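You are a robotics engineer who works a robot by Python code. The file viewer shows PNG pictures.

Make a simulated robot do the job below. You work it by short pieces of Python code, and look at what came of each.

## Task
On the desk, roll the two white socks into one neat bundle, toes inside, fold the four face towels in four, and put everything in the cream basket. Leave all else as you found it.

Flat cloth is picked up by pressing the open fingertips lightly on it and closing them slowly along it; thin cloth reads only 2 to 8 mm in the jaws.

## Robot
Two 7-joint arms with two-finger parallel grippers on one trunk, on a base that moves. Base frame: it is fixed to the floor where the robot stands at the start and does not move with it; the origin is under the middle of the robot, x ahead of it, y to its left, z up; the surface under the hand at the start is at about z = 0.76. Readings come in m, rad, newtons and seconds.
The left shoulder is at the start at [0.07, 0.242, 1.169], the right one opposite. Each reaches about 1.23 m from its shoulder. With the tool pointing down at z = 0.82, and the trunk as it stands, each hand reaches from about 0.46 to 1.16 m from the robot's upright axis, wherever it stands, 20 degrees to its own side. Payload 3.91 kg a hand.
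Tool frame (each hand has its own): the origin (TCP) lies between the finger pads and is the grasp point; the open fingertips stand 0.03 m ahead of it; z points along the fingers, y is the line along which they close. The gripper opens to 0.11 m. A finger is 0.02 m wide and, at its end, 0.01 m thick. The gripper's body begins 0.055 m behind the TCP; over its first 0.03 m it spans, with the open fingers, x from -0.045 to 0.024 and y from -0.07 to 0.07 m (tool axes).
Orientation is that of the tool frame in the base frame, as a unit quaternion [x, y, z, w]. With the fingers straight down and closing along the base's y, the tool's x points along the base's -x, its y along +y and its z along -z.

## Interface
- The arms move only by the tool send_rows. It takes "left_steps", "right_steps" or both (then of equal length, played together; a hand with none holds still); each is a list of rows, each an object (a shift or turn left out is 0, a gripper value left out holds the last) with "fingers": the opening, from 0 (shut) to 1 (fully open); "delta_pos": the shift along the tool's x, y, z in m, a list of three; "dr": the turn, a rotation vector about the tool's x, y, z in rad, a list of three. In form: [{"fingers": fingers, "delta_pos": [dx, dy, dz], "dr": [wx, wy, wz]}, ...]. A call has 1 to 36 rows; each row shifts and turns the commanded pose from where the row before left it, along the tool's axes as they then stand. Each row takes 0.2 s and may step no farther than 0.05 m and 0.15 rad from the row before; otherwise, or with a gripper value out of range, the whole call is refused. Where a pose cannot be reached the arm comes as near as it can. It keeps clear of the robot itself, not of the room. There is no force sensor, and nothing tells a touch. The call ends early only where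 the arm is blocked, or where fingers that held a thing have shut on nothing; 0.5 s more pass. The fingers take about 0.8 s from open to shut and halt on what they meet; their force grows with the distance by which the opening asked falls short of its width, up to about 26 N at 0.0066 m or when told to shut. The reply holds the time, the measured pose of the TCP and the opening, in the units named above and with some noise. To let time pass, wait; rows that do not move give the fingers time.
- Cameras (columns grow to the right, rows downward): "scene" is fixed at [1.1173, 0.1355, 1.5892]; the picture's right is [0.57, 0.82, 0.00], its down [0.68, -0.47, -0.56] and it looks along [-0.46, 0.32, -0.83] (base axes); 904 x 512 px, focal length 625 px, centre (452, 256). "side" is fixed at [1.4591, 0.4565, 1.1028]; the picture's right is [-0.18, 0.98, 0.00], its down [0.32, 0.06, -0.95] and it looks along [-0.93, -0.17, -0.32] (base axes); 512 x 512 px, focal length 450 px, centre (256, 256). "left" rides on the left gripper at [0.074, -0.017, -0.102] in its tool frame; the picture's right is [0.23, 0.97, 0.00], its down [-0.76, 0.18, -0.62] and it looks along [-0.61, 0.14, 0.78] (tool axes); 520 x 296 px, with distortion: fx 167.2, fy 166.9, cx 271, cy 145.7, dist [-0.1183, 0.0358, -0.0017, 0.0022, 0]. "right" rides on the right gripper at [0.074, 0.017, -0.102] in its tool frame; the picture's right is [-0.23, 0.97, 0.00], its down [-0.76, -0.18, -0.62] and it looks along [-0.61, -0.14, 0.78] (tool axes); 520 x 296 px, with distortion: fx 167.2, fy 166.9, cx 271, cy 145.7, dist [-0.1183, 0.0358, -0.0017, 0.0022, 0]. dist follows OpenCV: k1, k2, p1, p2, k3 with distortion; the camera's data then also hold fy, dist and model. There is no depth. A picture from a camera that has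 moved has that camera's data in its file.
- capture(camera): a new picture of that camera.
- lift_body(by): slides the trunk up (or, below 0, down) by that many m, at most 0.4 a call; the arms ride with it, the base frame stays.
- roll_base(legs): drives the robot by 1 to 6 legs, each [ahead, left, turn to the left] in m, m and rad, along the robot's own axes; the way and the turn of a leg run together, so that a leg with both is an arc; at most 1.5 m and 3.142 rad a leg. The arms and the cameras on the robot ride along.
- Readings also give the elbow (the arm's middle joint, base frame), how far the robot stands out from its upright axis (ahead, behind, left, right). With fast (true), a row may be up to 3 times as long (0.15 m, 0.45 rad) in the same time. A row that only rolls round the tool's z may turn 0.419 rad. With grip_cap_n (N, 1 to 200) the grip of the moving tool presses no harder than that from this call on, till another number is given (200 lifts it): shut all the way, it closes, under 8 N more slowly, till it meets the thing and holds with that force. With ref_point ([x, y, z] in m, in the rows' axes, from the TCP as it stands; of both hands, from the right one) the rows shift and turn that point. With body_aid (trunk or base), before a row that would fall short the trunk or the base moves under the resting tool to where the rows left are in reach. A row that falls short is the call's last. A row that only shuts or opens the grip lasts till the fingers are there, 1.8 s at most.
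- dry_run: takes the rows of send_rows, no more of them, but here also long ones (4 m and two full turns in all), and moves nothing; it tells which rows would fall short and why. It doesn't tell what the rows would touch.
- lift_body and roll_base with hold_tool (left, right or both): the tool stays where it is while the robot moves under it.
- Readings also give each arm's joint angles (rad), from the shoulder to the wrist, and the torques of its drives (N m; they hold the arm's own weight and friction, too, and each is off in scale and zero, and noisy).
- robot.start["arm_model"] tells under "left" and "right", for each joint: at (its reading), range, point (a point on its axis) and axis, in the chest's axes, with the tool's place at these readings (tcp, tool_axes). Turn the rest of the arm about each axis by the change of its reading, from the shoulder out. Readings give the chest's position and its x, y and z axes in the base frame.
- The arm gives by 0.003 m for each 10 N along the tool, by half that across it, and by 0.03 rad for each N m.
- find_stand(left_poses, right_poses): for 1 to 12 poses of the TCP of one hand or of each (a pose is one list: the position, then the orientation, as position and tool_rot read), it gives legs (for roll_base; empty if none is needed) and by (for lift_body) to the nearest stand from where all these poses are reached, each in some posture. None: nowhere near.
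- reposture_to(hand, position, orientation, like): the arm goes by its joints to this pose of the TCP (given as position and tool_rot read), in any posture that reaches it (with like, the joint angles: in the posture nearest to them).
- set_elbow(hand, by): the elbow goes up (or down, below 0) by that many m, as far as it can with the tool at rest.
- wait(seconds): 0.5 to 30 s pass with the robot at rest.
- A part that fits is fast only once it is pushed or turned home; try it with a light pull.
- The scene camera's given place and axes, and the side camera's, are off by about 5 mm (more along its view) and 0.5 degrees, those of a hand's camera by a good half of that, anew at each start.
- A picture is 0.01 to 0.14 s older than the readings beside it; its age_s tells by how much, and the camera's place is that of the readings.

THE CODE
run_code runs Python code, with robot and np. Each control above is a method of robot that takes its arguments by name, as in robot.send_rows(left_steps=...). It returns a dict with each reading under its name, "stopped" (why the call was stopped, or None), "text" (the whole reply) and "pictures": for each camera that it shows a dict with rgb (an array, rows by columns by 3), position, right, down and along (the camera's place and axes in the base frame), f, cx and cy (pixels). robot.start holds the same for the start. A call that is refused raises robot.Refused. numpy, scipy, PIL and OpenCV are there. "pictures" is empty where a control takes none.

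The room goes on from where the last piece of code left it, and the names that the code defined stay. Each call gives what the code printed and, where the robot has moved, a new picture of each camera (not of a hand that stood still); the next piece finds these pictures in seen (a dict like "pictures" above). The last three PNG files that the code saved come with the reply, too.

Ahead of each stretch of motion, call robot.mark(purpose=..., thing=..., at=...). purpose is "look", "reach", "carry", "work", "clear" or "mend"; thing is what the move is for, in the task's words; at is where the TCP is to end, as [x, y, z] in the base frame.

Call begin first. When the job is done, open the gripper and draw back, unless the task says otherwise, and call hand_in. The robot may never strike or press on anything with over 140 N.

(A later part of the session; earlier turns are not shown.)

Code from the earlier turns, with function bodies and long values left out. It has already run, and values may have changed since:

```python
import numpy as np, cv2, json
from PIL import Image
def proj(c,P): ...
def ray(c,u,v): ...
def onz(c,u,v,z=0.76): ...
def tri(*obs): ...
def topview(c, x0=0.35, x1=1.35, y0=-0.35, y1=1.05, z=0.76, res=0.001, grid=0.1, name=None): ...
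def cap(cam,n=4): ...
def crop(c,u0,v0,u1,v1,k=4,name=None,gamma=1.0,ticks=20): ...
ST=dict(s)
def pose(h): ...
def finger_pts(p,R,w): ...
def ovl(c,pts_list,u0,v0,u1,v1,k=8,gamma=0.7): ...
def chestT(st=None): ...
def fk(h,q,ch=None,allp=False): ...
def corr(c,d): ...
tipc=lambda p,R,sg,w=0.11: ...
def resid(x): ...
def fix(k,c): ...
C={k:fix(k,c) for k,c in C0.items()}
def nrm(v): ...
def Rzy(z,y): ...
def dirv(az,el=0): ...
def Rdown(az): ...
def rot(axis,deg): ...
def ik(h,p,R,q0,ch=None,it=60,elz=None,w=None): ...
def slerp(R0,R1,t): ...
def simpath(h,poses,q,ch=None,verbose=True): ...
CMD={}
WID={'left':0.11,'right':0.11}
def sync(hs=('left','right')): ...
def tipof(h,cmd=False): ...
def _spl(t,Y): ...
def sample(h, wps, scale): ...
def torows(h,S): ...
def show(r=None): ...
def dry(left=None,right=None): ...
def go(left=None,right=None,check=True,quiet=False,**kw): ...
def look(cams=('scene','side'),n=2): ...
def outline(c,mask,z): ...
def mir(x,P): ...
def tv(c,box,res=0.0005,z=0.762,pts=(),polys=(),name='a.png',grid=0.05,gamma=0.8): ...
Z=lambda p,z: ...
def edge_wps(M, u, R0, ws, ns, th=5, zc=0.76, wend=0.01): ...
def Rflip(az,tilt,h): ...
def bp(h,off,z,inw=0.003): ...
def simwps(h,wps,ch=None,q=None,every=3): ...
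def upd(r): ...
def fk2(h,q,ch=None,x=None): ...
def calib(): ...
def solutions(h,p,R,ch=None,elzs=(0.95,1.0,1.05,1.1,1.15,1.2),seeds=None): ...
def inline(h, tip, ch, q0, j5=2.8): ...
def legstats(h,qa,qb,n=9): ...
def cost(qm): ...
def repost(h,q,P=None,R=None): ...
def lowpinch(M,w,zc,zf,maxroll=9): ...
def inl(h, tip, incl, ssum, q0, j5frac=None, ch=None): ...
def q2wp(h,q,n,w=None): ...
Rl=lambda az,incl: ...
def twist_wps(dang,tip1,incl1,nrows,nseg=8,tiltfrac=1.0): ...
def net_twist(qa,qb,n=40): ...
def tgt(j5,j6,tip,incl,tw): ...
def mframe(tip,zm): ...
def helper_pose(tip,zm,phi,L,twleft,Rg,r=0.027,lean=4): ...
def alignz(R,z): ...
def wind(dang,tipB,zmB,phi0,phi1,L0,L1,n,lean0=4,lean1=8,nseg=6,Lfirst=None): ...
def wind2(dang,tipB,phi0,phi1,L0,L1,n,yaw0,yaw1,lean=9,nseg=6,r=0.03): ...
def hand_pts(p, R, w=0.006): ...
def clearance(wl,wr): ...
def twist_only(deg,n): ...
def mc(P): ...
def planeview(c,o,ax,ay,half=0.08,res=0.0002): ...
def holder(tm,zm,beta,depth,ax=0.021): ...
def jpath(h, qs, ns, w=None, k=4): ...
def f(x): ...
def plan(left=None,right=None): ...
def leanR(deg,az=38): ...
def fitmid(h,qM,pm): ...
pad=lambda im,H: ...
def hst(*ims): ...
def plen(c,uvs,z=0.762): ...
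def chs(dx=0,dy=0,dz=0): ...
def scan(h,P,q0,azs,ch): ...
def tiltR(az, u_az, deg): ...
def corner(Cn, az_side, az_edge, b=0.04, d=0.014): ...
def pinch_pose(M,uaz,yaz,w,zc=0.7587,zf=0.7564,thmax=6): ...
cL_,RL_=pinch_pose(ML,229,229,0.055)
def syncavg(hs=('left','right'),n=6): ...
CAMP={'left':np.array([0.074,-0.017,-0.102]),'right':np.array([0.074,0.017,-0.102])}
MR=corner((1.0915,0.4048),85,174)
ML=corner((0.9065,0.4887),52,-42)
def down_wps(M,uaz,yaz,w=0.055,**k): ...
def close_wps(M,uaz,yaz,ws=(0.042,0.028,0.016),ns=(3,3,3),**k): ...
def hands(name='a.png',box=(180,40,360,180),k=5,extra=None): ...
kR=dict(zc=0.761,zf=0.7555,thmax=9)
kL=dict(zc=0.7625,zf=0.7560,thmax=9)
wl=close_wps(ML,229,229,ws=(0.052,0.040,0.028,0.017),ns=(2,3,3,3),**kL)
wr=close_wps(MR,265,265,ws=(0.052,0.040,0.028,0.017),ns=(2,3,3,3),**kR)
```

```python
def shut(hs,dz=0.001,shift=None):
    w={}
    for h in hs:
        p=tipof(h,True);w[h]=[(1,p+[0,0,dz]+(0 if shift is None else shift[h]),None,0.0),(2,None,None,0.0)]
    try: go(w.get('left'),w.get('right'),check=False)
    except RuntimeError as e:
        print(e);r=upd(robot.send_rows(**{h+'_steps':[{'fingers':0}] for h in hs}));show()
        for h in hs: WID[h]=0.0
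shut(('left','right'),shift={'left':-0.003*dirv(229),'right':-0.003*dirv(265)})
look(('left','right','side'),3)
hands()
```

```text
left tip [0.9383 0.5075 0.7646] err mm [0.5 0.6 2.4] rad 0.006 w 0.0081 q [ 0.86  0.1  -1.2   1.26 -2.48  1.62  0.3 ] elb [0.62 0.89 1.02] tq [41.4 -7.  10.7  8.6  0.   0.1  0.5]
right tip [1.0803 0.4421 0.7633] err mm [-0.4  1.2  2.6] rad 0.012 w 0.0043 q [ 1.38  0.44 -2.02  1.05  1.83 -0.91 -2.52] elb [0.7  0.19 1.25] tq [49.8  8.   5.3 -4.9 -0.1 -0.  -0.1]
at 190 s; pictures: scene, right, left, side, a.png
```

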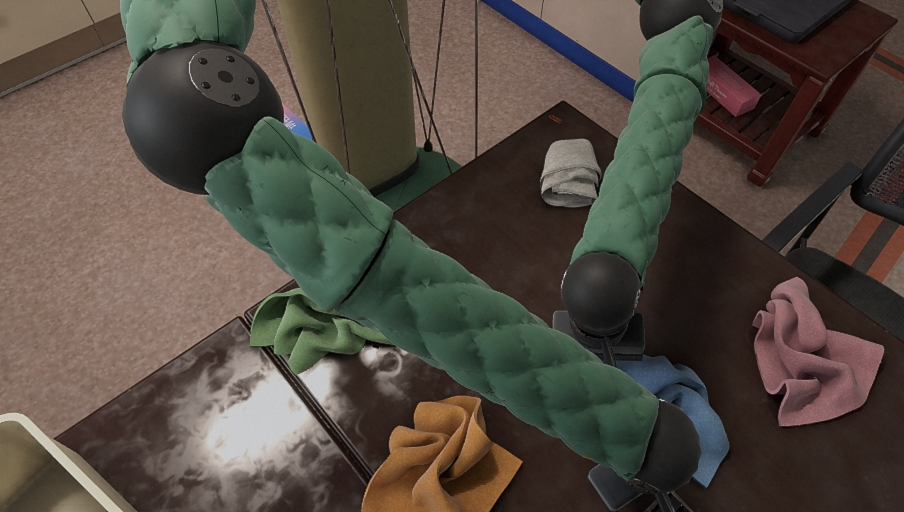

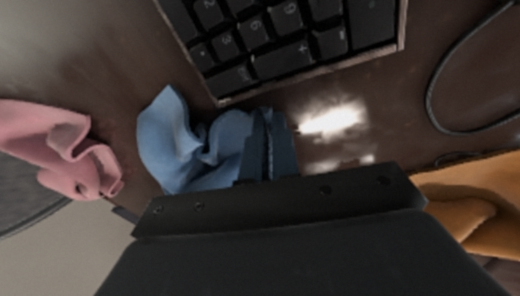

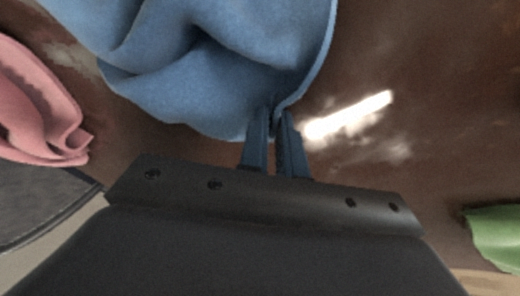

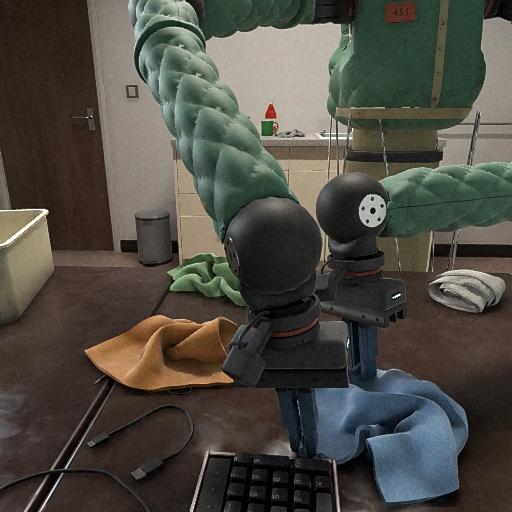

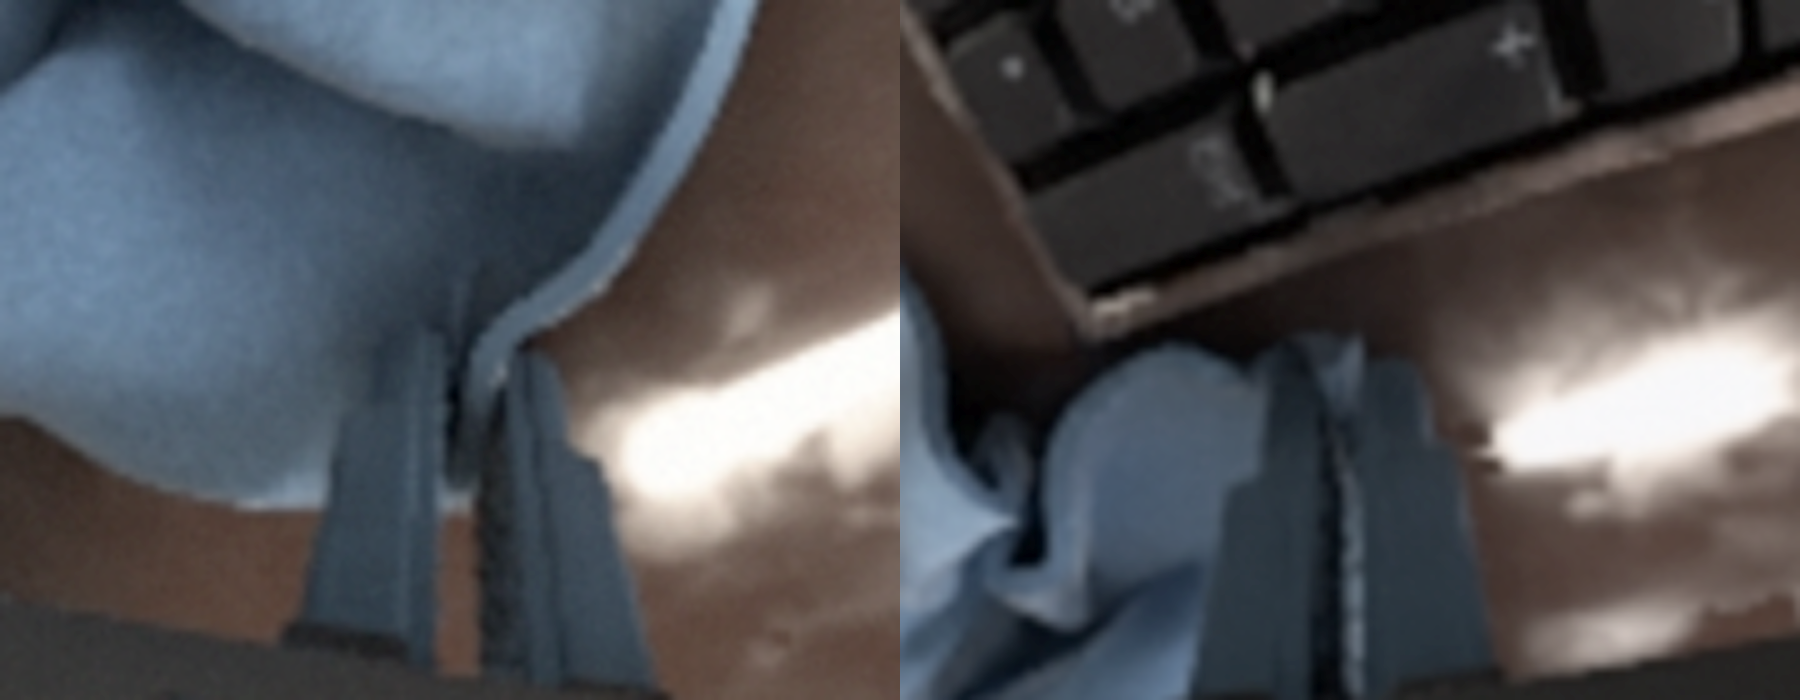

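```python
def pair(c,az,d):  # az: direction from right hand to left hand
    c=np.array(c,float);return c+dirv(az)*d/2,c-dirv(az)*d/2
def two(seq):
    wl=[];wr=[]
    for n,c,az,d,Rl,Rr in seq:
        a,b=pair(c,az,d);wl.append((n,a,Rl,None));wr.append((n,b,Rr,None))
    return wl,wr
wl,wr=two([(3,(1.005,0.478,0.81),152,0.165,Rdown(228),Rdown(255)),(5,(1.0,0.49,0.91),122,0.178,Rdown(205),Rdown(218)),(6,(1.005,0.50,0.99),90,0.185,Rdown(180),Rdown(180))])
print(clearance(wl,wr));simwps('left',wl,every=5);simwps('right',wr,every=5)
robot.mark(purpose='work',thing='blue face towel',at=[1.005,0.59,1.02])
go(wl,wr)
look(('left','right','side','scene'),3)
```

```text
[0.024 0.022 0.02  0.021 0.021 0.023 0.026 0.028 0.028 0.027 0.027 0.029
 0.031 0.034]
left 4 [0.94 0.53 0.88] [ 0.9   0.18 -1.11  1.39 -2.29  1.7   0.11] err 0.000 elb [0.64 0.94 1.03]
left 9 [0.97 0.58 0.97] [ 1.02  0.25 -1.12  1.44 -2.15  1.75 -0.3 ] err 0.000 elb [0.67 0.98 1.09]
left 13 [1.   0.59 1.02] [ 1.11  0.26 -1.12  1.38 -2.08  1.76 -0.61] err 0.000 elb [0.7  0.98 1.13]
right 4 [1.07 0.43 0.88] [ 1.55  0.46 -2.14  1.21  1.77 -1.02 -1.93] err 0.000 elb [0.72 0.18 1.32]
right 9 [1.03 0.41 0.97] [ 1.72  0.56 -2.19  1.43  1.79 -1.05 -1.2 ] err 0.000 elb [0.7  0.13 1.4 ]
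right 13 [1.   0.41 1.02] [ 1.81  0.6  -2.22  1.54  1.81 -1.07 -0.74] err 0.000 elb [0.68 0.11 1.44]
dry 15 rows: every row is in reach
left tip [1.0051 0.5919 0.99  ] err mm [ 0.2 -0.8  0. ] rad 0.006 w 0.0069 q [ 1.12  0.26 -1.13  1.38 -2.08  1.77 -0.6 ] elb [0.68 0.98 1.14] tq [51.8  0.1 15.8  5.8 -0.3  0.3  0.4]
right tip [1.0046 0.4077 0.9898] err mm [-0.6  0.1 -0.2] rad 0.011 w 0.0041 q [ 1.78  0.62 -2.16  1.55  1.76 -1.1  -0.74] elb [0.66 0.1  1.43] tq [49.6  0.2 10.2 -7.8  0.1 -0.2  0. ]
at 195 s; pictures: scene, right, left, side
```

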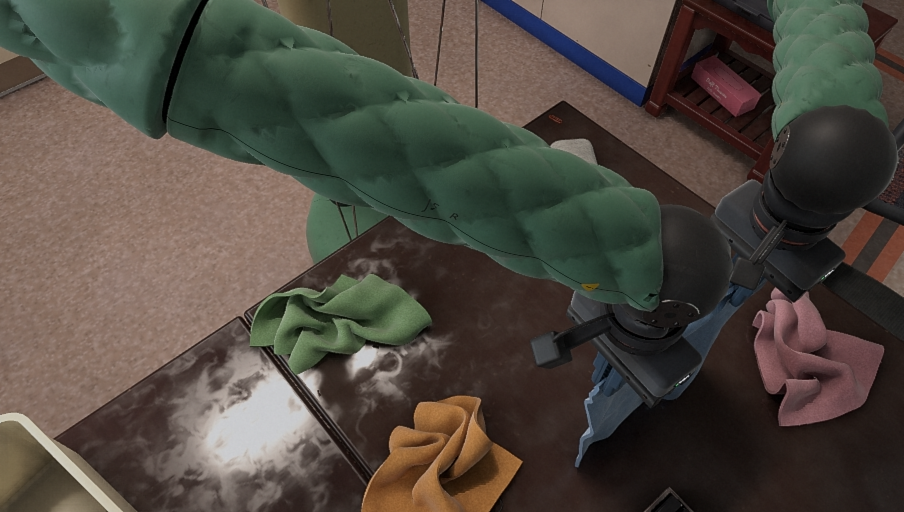

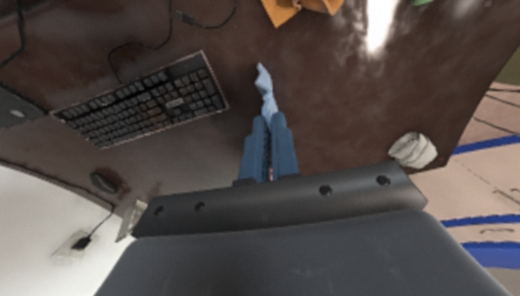

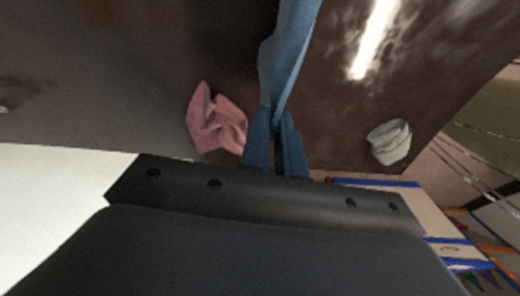

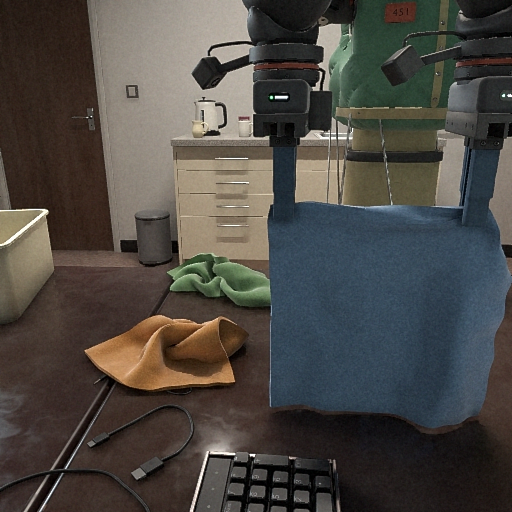

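```python
cd=C['side'];cs=C['scene']
def onx(c,u,v,x):
    d=ray(c,u,v);return c['position']+d*(x-c['position'][0])/d[0]
for uv in[(268,215),(271,405),(350,415),(430,428),(484,415),(495,340),(511,280),(500,225),(380,206)]: print(uv,np.round(onx(cd,*uv,1.005),3))
crop(cd,250,180,512,450,k=4,gamma=0.7,name='a.png')
print(tri((cd,271,405),(cs,576,466)))
Image.fromarray(np.vstack([crop(C[h],120,0,420,200,k=4,gamma=0.8,ticks=0) for h in('left','right')])).save('b.png')
```

```text
(268, 215) [1.005 0.39  0.991]
(271, 405) [1.005 0.395 0.754]
(350, 415) [1.005 0.49  0.751]
(430, 428) [1.005 0.581 0.745]
(484, 415) [1.005 0.636 0.771]
(495, 340) [1.005 0.633 0.865]
(511, 280) [1.005 0.637 0.934]
(500, 225) [1.005 0.618 0.99 ]
(380, 206) [1.005 0.503 1.005]
(array([1.02239774, 0.39698176, 0.76645003]), array([0.0006, 0.0006]))
at 195 s; pictures: a.png, b.png
```

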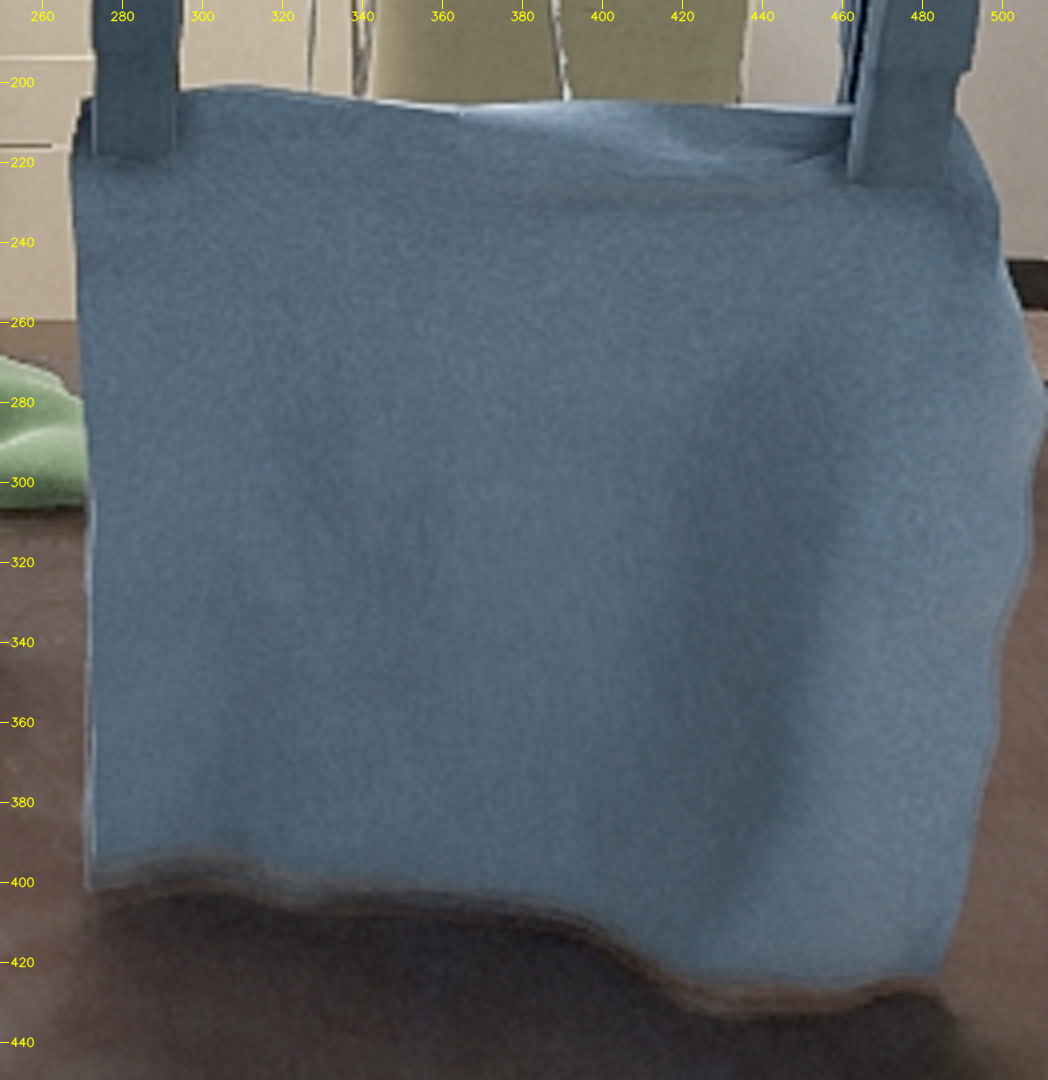

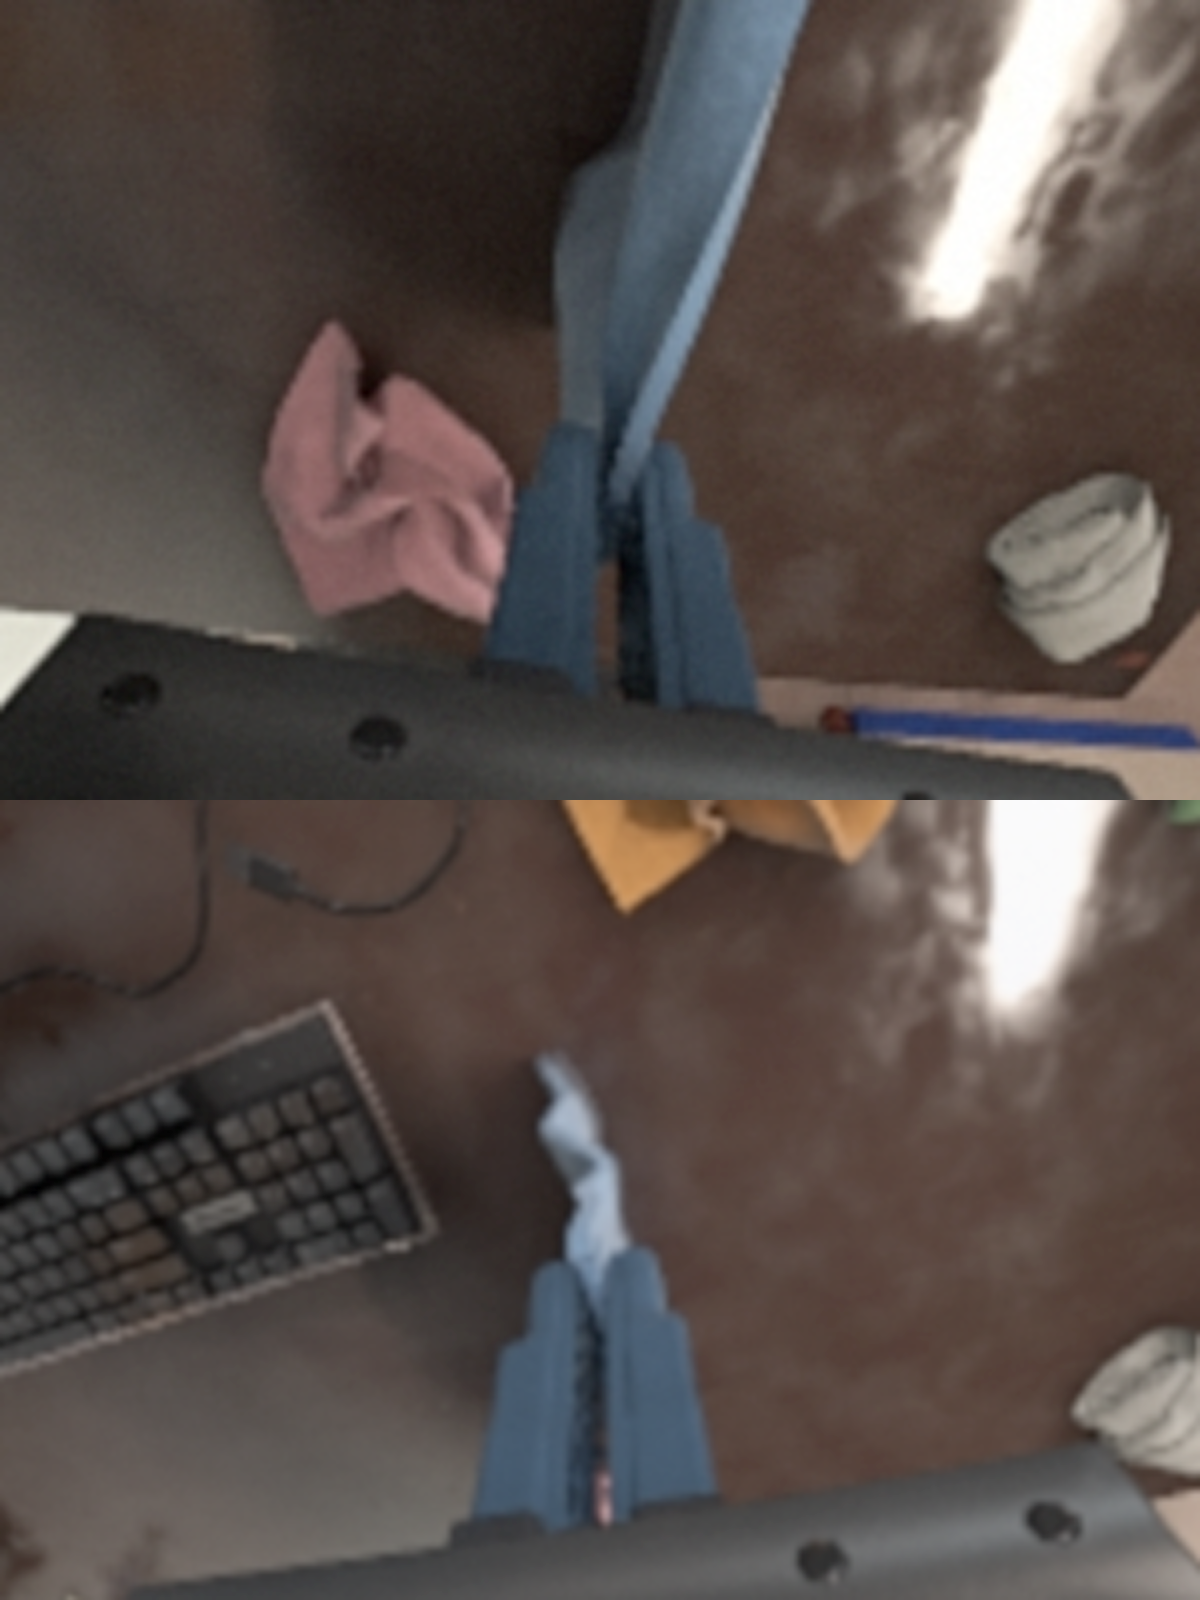

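```python
wl,wr=two([(2,(0.975,0.50,0.972),90,0.186,None,None),(3,(0.915,0.50,0.915),90,0.186,None,None),(3,(0.855,0.50,0.86),90,0.186,None,None),(3,(0.805,0.50,0.82),90,0.186,None,None)])
simwps('left',wl,every=11);simwps('right',wr,every=11)
go(wl,wr)
look(('left','right','side','scene'),3)
Image.fromarray(hst(tv(C['side'],(0.75,1.1,0.33,0.7),name=None),tv(C['scene'],(0.75,1.1,0.33,0.7),name=None))).save('a.png')
```

```text
left 10 [0.8  0.59 0.85] [ 0.83  0.39 -1.25  1.75 -2.25  1.66 -0.37] err 0.000 elb [0.6  1.05 1.02]
right 10 [0.8  0.41 0.85] [ 1.66  0.71 -2.33  1.9   1.36 -0.88 -0.31] err 0.000 elb [0.65 0.06 1.36]
dry 11 rows: every row is in reach
left tip [0.8038 0.5922 0.8212] err mm [-1.1 -0.9  1.2] rad 0.007 w 0.0069 q [ 0.83  0.39 -1.25  1.75 -2.25  1.67 -0.38] elb [0.59 1.05 1.02] tq [40.6  2.  15.3  9.9 -0.2  0.4  0.5]
right tip [0.8038 0.4066 0.8206] err mm [-1.2 -0.4  0.6] rad 0.006 w 0.0041 q [ 1.55  0.77 -2.18  1.9   1.31 -0.99 -0.35] elb [0.62 0.03 1.33] tq [41.   4.4  8.6 -0.2  0.1 -0.4 -0.1]
at 200 s; pictures: scene, right, left, side, a.png
```

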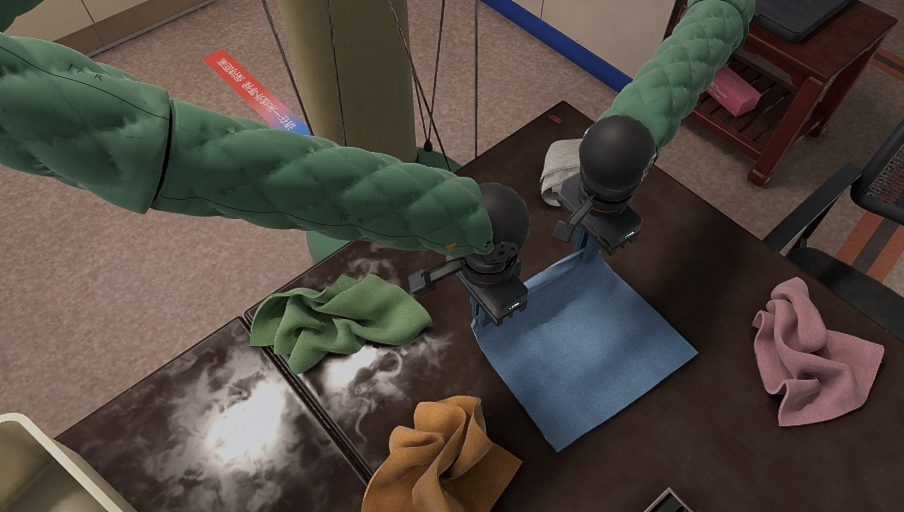

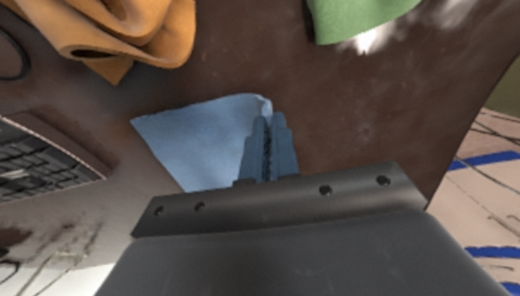

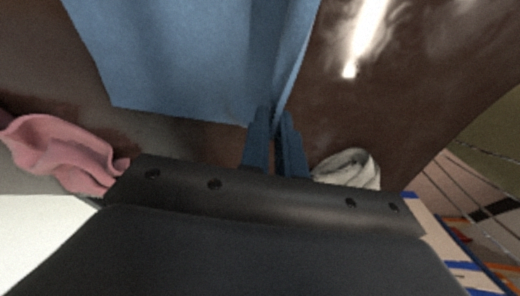

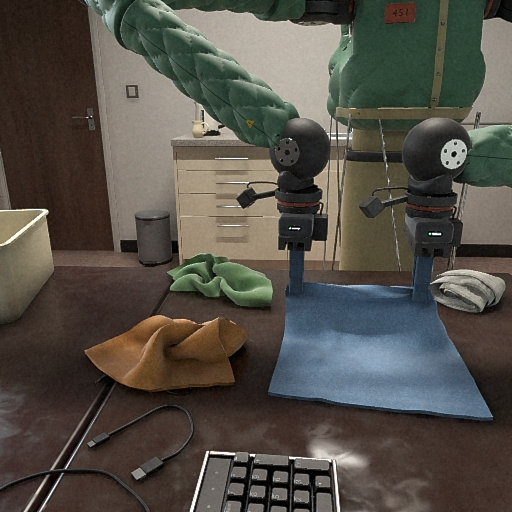

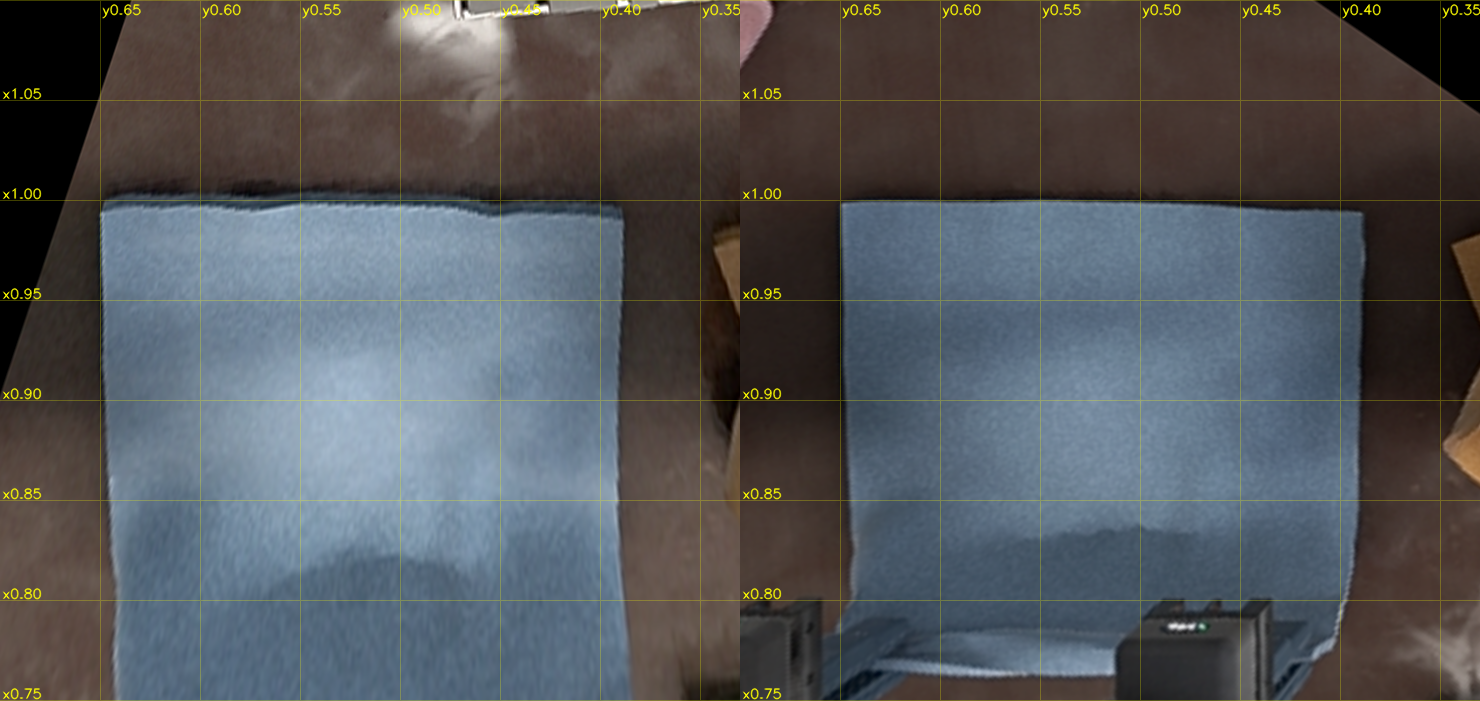

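```python
def foldarc(xs,zs,ts,ns,y,d,azl,azr,lean_az,az=90):
    return two([(n,(x,y,z),az,d,tiltR(azl,lean_az,t),tiltR(azr,lean_az,t)) for x,z,t,n in zip(xs,zs,ts,ns)])
wl,wr=foldarc([0.835,0.875,0.92,0.947,0.955],[0.835,0.84,0.82,0.792,0.776],[3,9,16,22,24],[2,2,2,2,2],0.499,0.186,180,180,180,az=89.3)
simwps('left',wl,every=5);simwps('right',wr,every=10)
robot.mark(purpose='work',thing='blue face towel',at=[0.965,0.59,0.80])
go(wl,wr)
look(('left','right','side','scene'),3)
crop(C['side'],250,280,512,450,k=5,gamma=0.7,name='a.png')
hands('b.png',box=(150,20,390,190),k=4)
```

```text
left 4 [0.91 0.59 0.86] [ 0.92  0.28 -1.18  1.4  -2.04  1.74 -0.58] err 0.000 elb [0.64 0.99 1.05]
left 9 [0.97 0.59 0.8 ] [ 0.97  0.13 -1.18  0.97 -1.94  1.76 -0.81] err 0.000 elb [0.67 0.91 1.06]
right 9 [0.97 0.41 0.8 ] [ 1.4   0.49 -2.06  1.17  1.92 -1.32 -0.98] err 0.000 elb [0.7  0.16 1.25]
dry 10 rows: every row is in reach
left tip [0.9562 0.5923 0.7765] err mm [0.1 0.2 0.5] rad 0.002 w 0.0071 q [ 0.97  0.13 -1.18  0.98 -1.94  1.76 -0.8 ] elb [0.66 0.91 1.07] tq [49.5 -0.8 12.2  7.3 -0.2  0.7  0.3]
right tip [0.9534 0.4059 0.776 ] err mm [-0.7 -0.2  0.1] rad 0.007 w 0.0041 q [ 1.4   0.5  -2.05  1.19  1.91 -1.31 -0.97] elb [0.69 0.16 1.26] tq [52.4  9.6  7.2 -5.   0.1 -0.3 -0. ]
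at 203 s; pictures: scene, right, left, side, a.png, b.png
```

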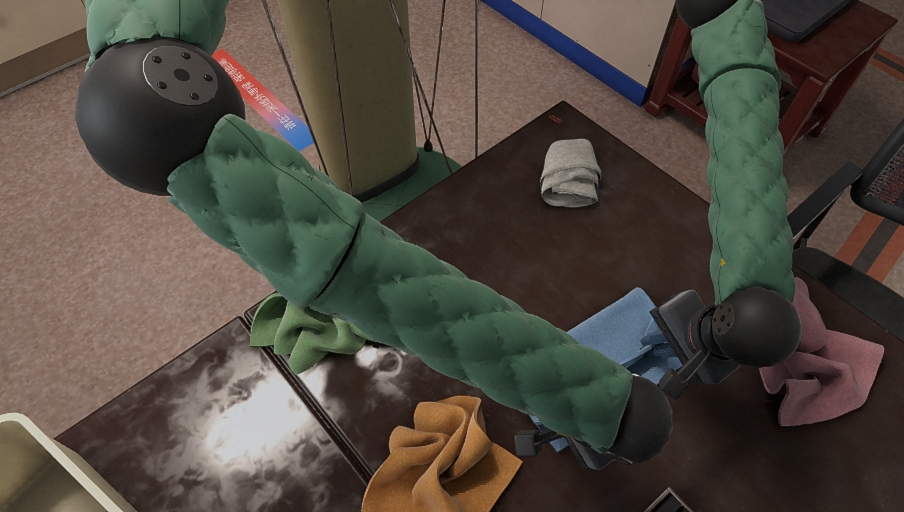

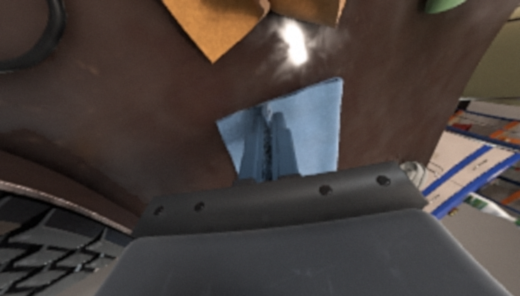

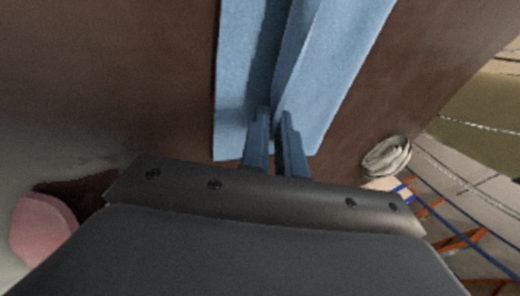

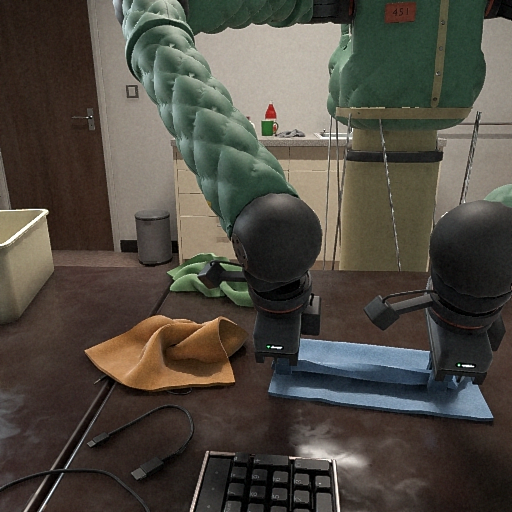

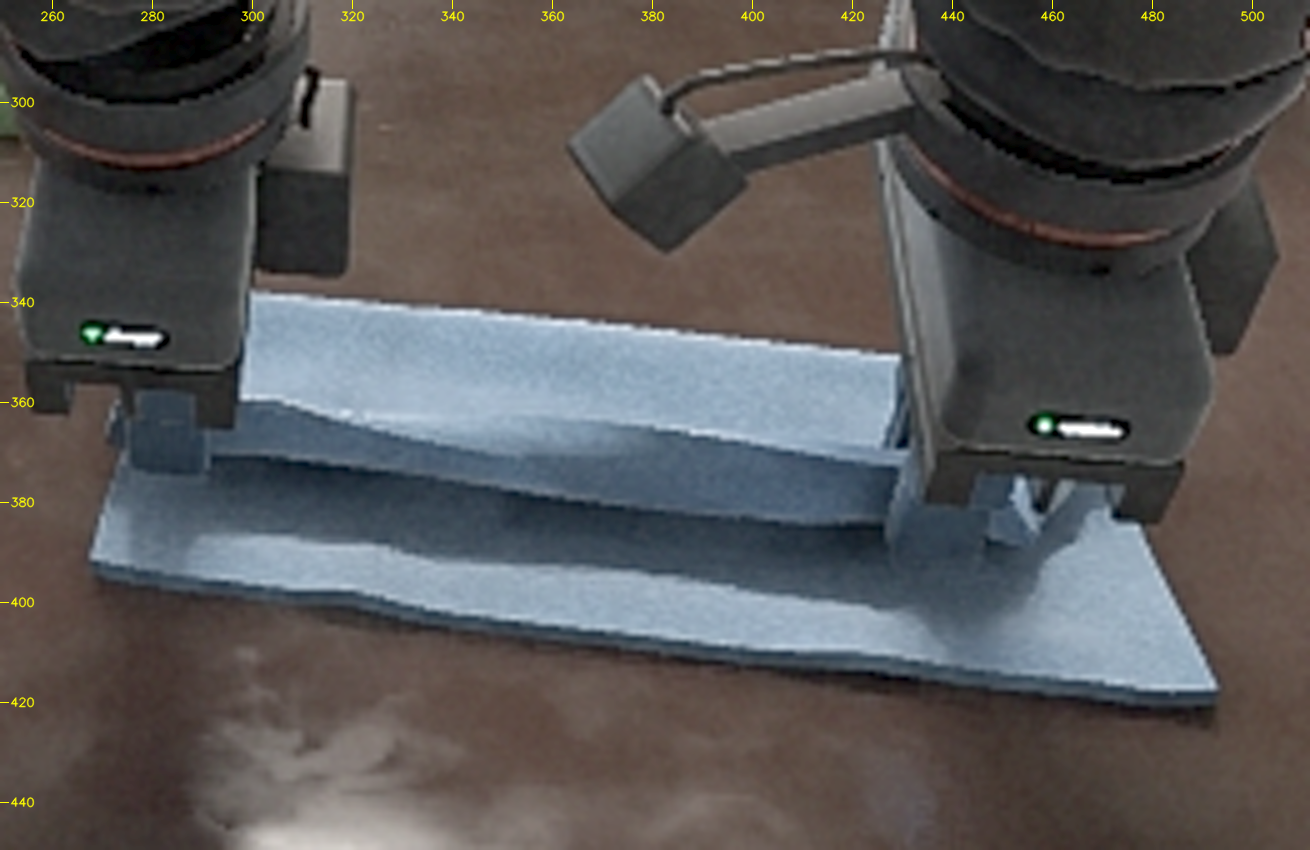

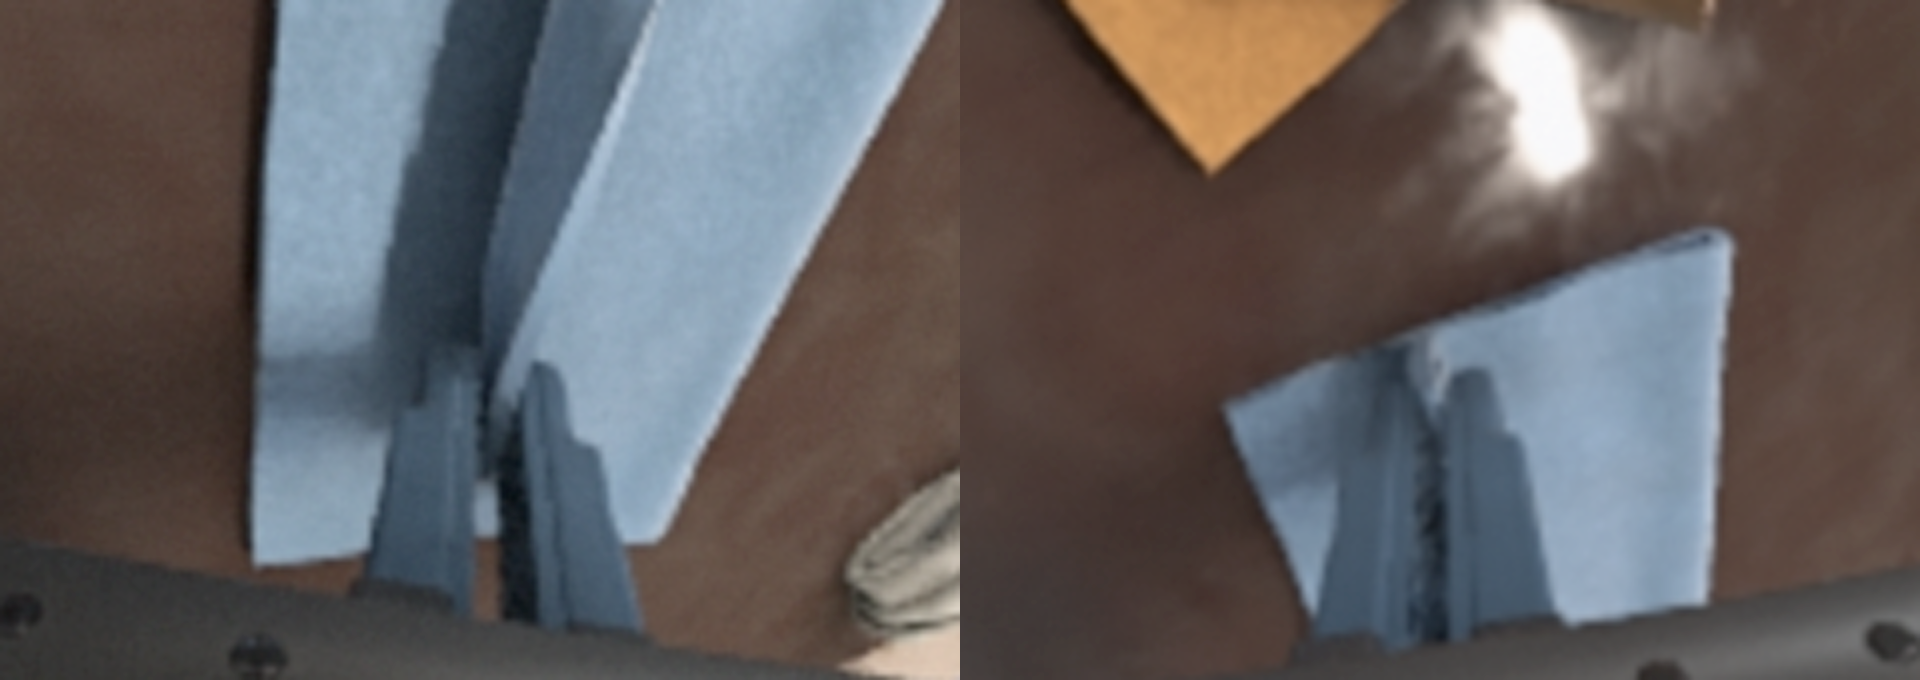

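```python
cr=C['right'];cl=C['left']
print('right cam corner',onz(cr,150+(1224-960)/4,20+403/4,0.762),'fold',onz(cr,150+(1733-960)/4,20+240/4,0.765),onz(cr,150+(1707-960)/4,20+600/4,0.765))
print('left cam corner',onz(cl,150+253/4,20+565/4,0.762),'fold',onz(cl,150+662/4,20+538/4,0.766),onz(cl,150+942/4,20+2/4,0.766))
print('scene fold',onz(C['scene'],638,287.5,0.768),onz(C['scene'],568,332,0.768))
Image.fromarray(hst(tv(cl,(0.8,1.05,0.45,0.7),z=0.765,name=None),tv(cr,(0.8,1.05,0.33,0.58),z=0.765,name=None),tv(C['scene'],(0.8,1.05,0.45,0.7),z=0.765,name=None))).save('a.png')
```

```text
right cam corner [0.99863911 0.39125427 0.762     ] fold [0.86071841 0.40003032 0.765     ] [0.86738526 0.53969861 0.765     ]
left cam corner [1.00407273 0.65070474 0.762     ] fold [0.86138783 0.66038701 0.766     ] [0.8587012  0.49243395 0.766     ]
scene fold [0.87206995 0.6506006  0.768     ] [0.86954552 0.51285256 0.768     ]
at 203 s; pictures: a.png
```

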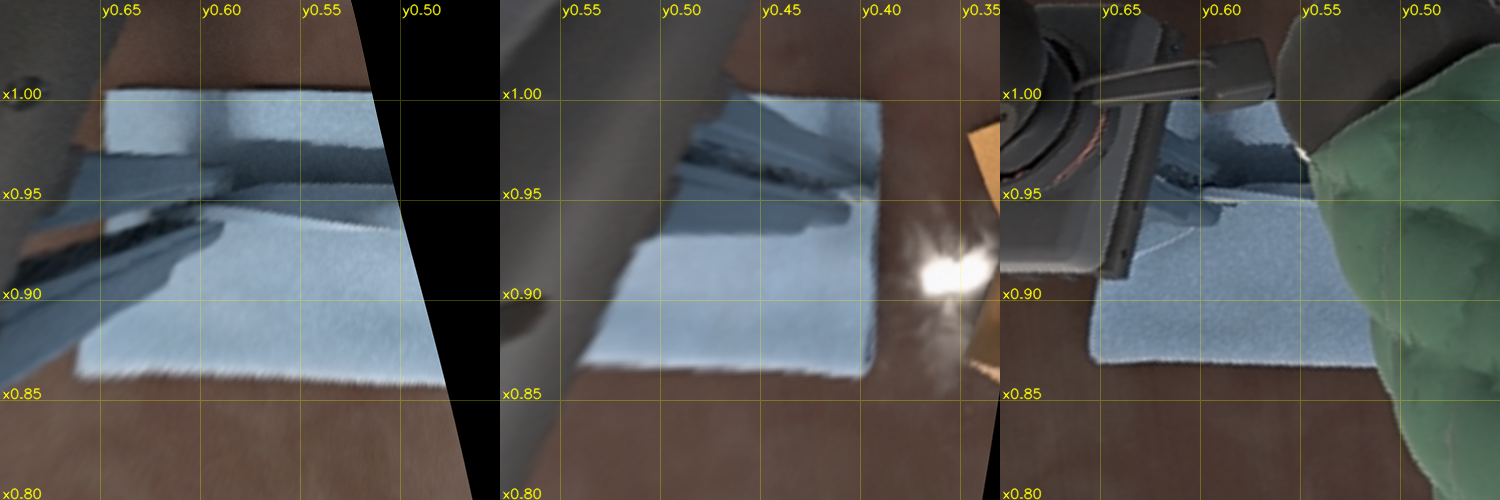

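```python
def release_wps(h,faz,w=0.05,up=0.045,fw=0.015):
    p=tipof(h,True);R=CMD[h][1];f_=dirv(faz);y=R[:,1]*np.sign(R[:,1]@f_)  # toward the leading (lower) finger
    w0=ST[h+'_grip_width'];lead=p+y*w0/2
    lead2=lead+f_*(w-w0)*abs(y@f_)+[0,0,0.004]
    p1=lead2-y*w/2
    return [(3,p1,None,w),(3,p1+f_*fw+[0,0,up],None,w)]
robot.mark(purpose='clear',thing='blue face towel',at=[1.0,0.59,0.86])
WID['left']=0.012;WID['right']=0.012
go(release_wps('left',0),release_wps('right',0))
look(('left','right','side','scene'),3)
crop(C['side'],250,280,512,450,k=5,gamma=0.7,name='a.png')
hands('b.png',box=(150,20,390,190),k=4)
```

```text
dry 6 rows: every row is in reach
left tip [0.9898 0.5931 0.8338] err mm [-0.8  1.   0.1] rad 0.006 w 0.0497 q [ 1.04  0.11 -1.17  0.94 -1.91  1.81 -0.82] elb [0.68 0.9  1.1 ] tq [52.8 -4.5 12.7  6.8  0.3  0.3  0.3]
right tip [0.9896 0.4058 0.8347] err mm [-0.2 -0.2  0.4] rad 0.001 w 0.0496 q [ 1.46  0.48 -2.04  1.14  1.95 -1.4  -1.  ] elb [0.7  0.17 1.29] tq [53.2  5.3  9.3 -5.5  0.8 -0.   0. ]
at 205 s; pictures: scene, right, left, side, a.png, b.png
```

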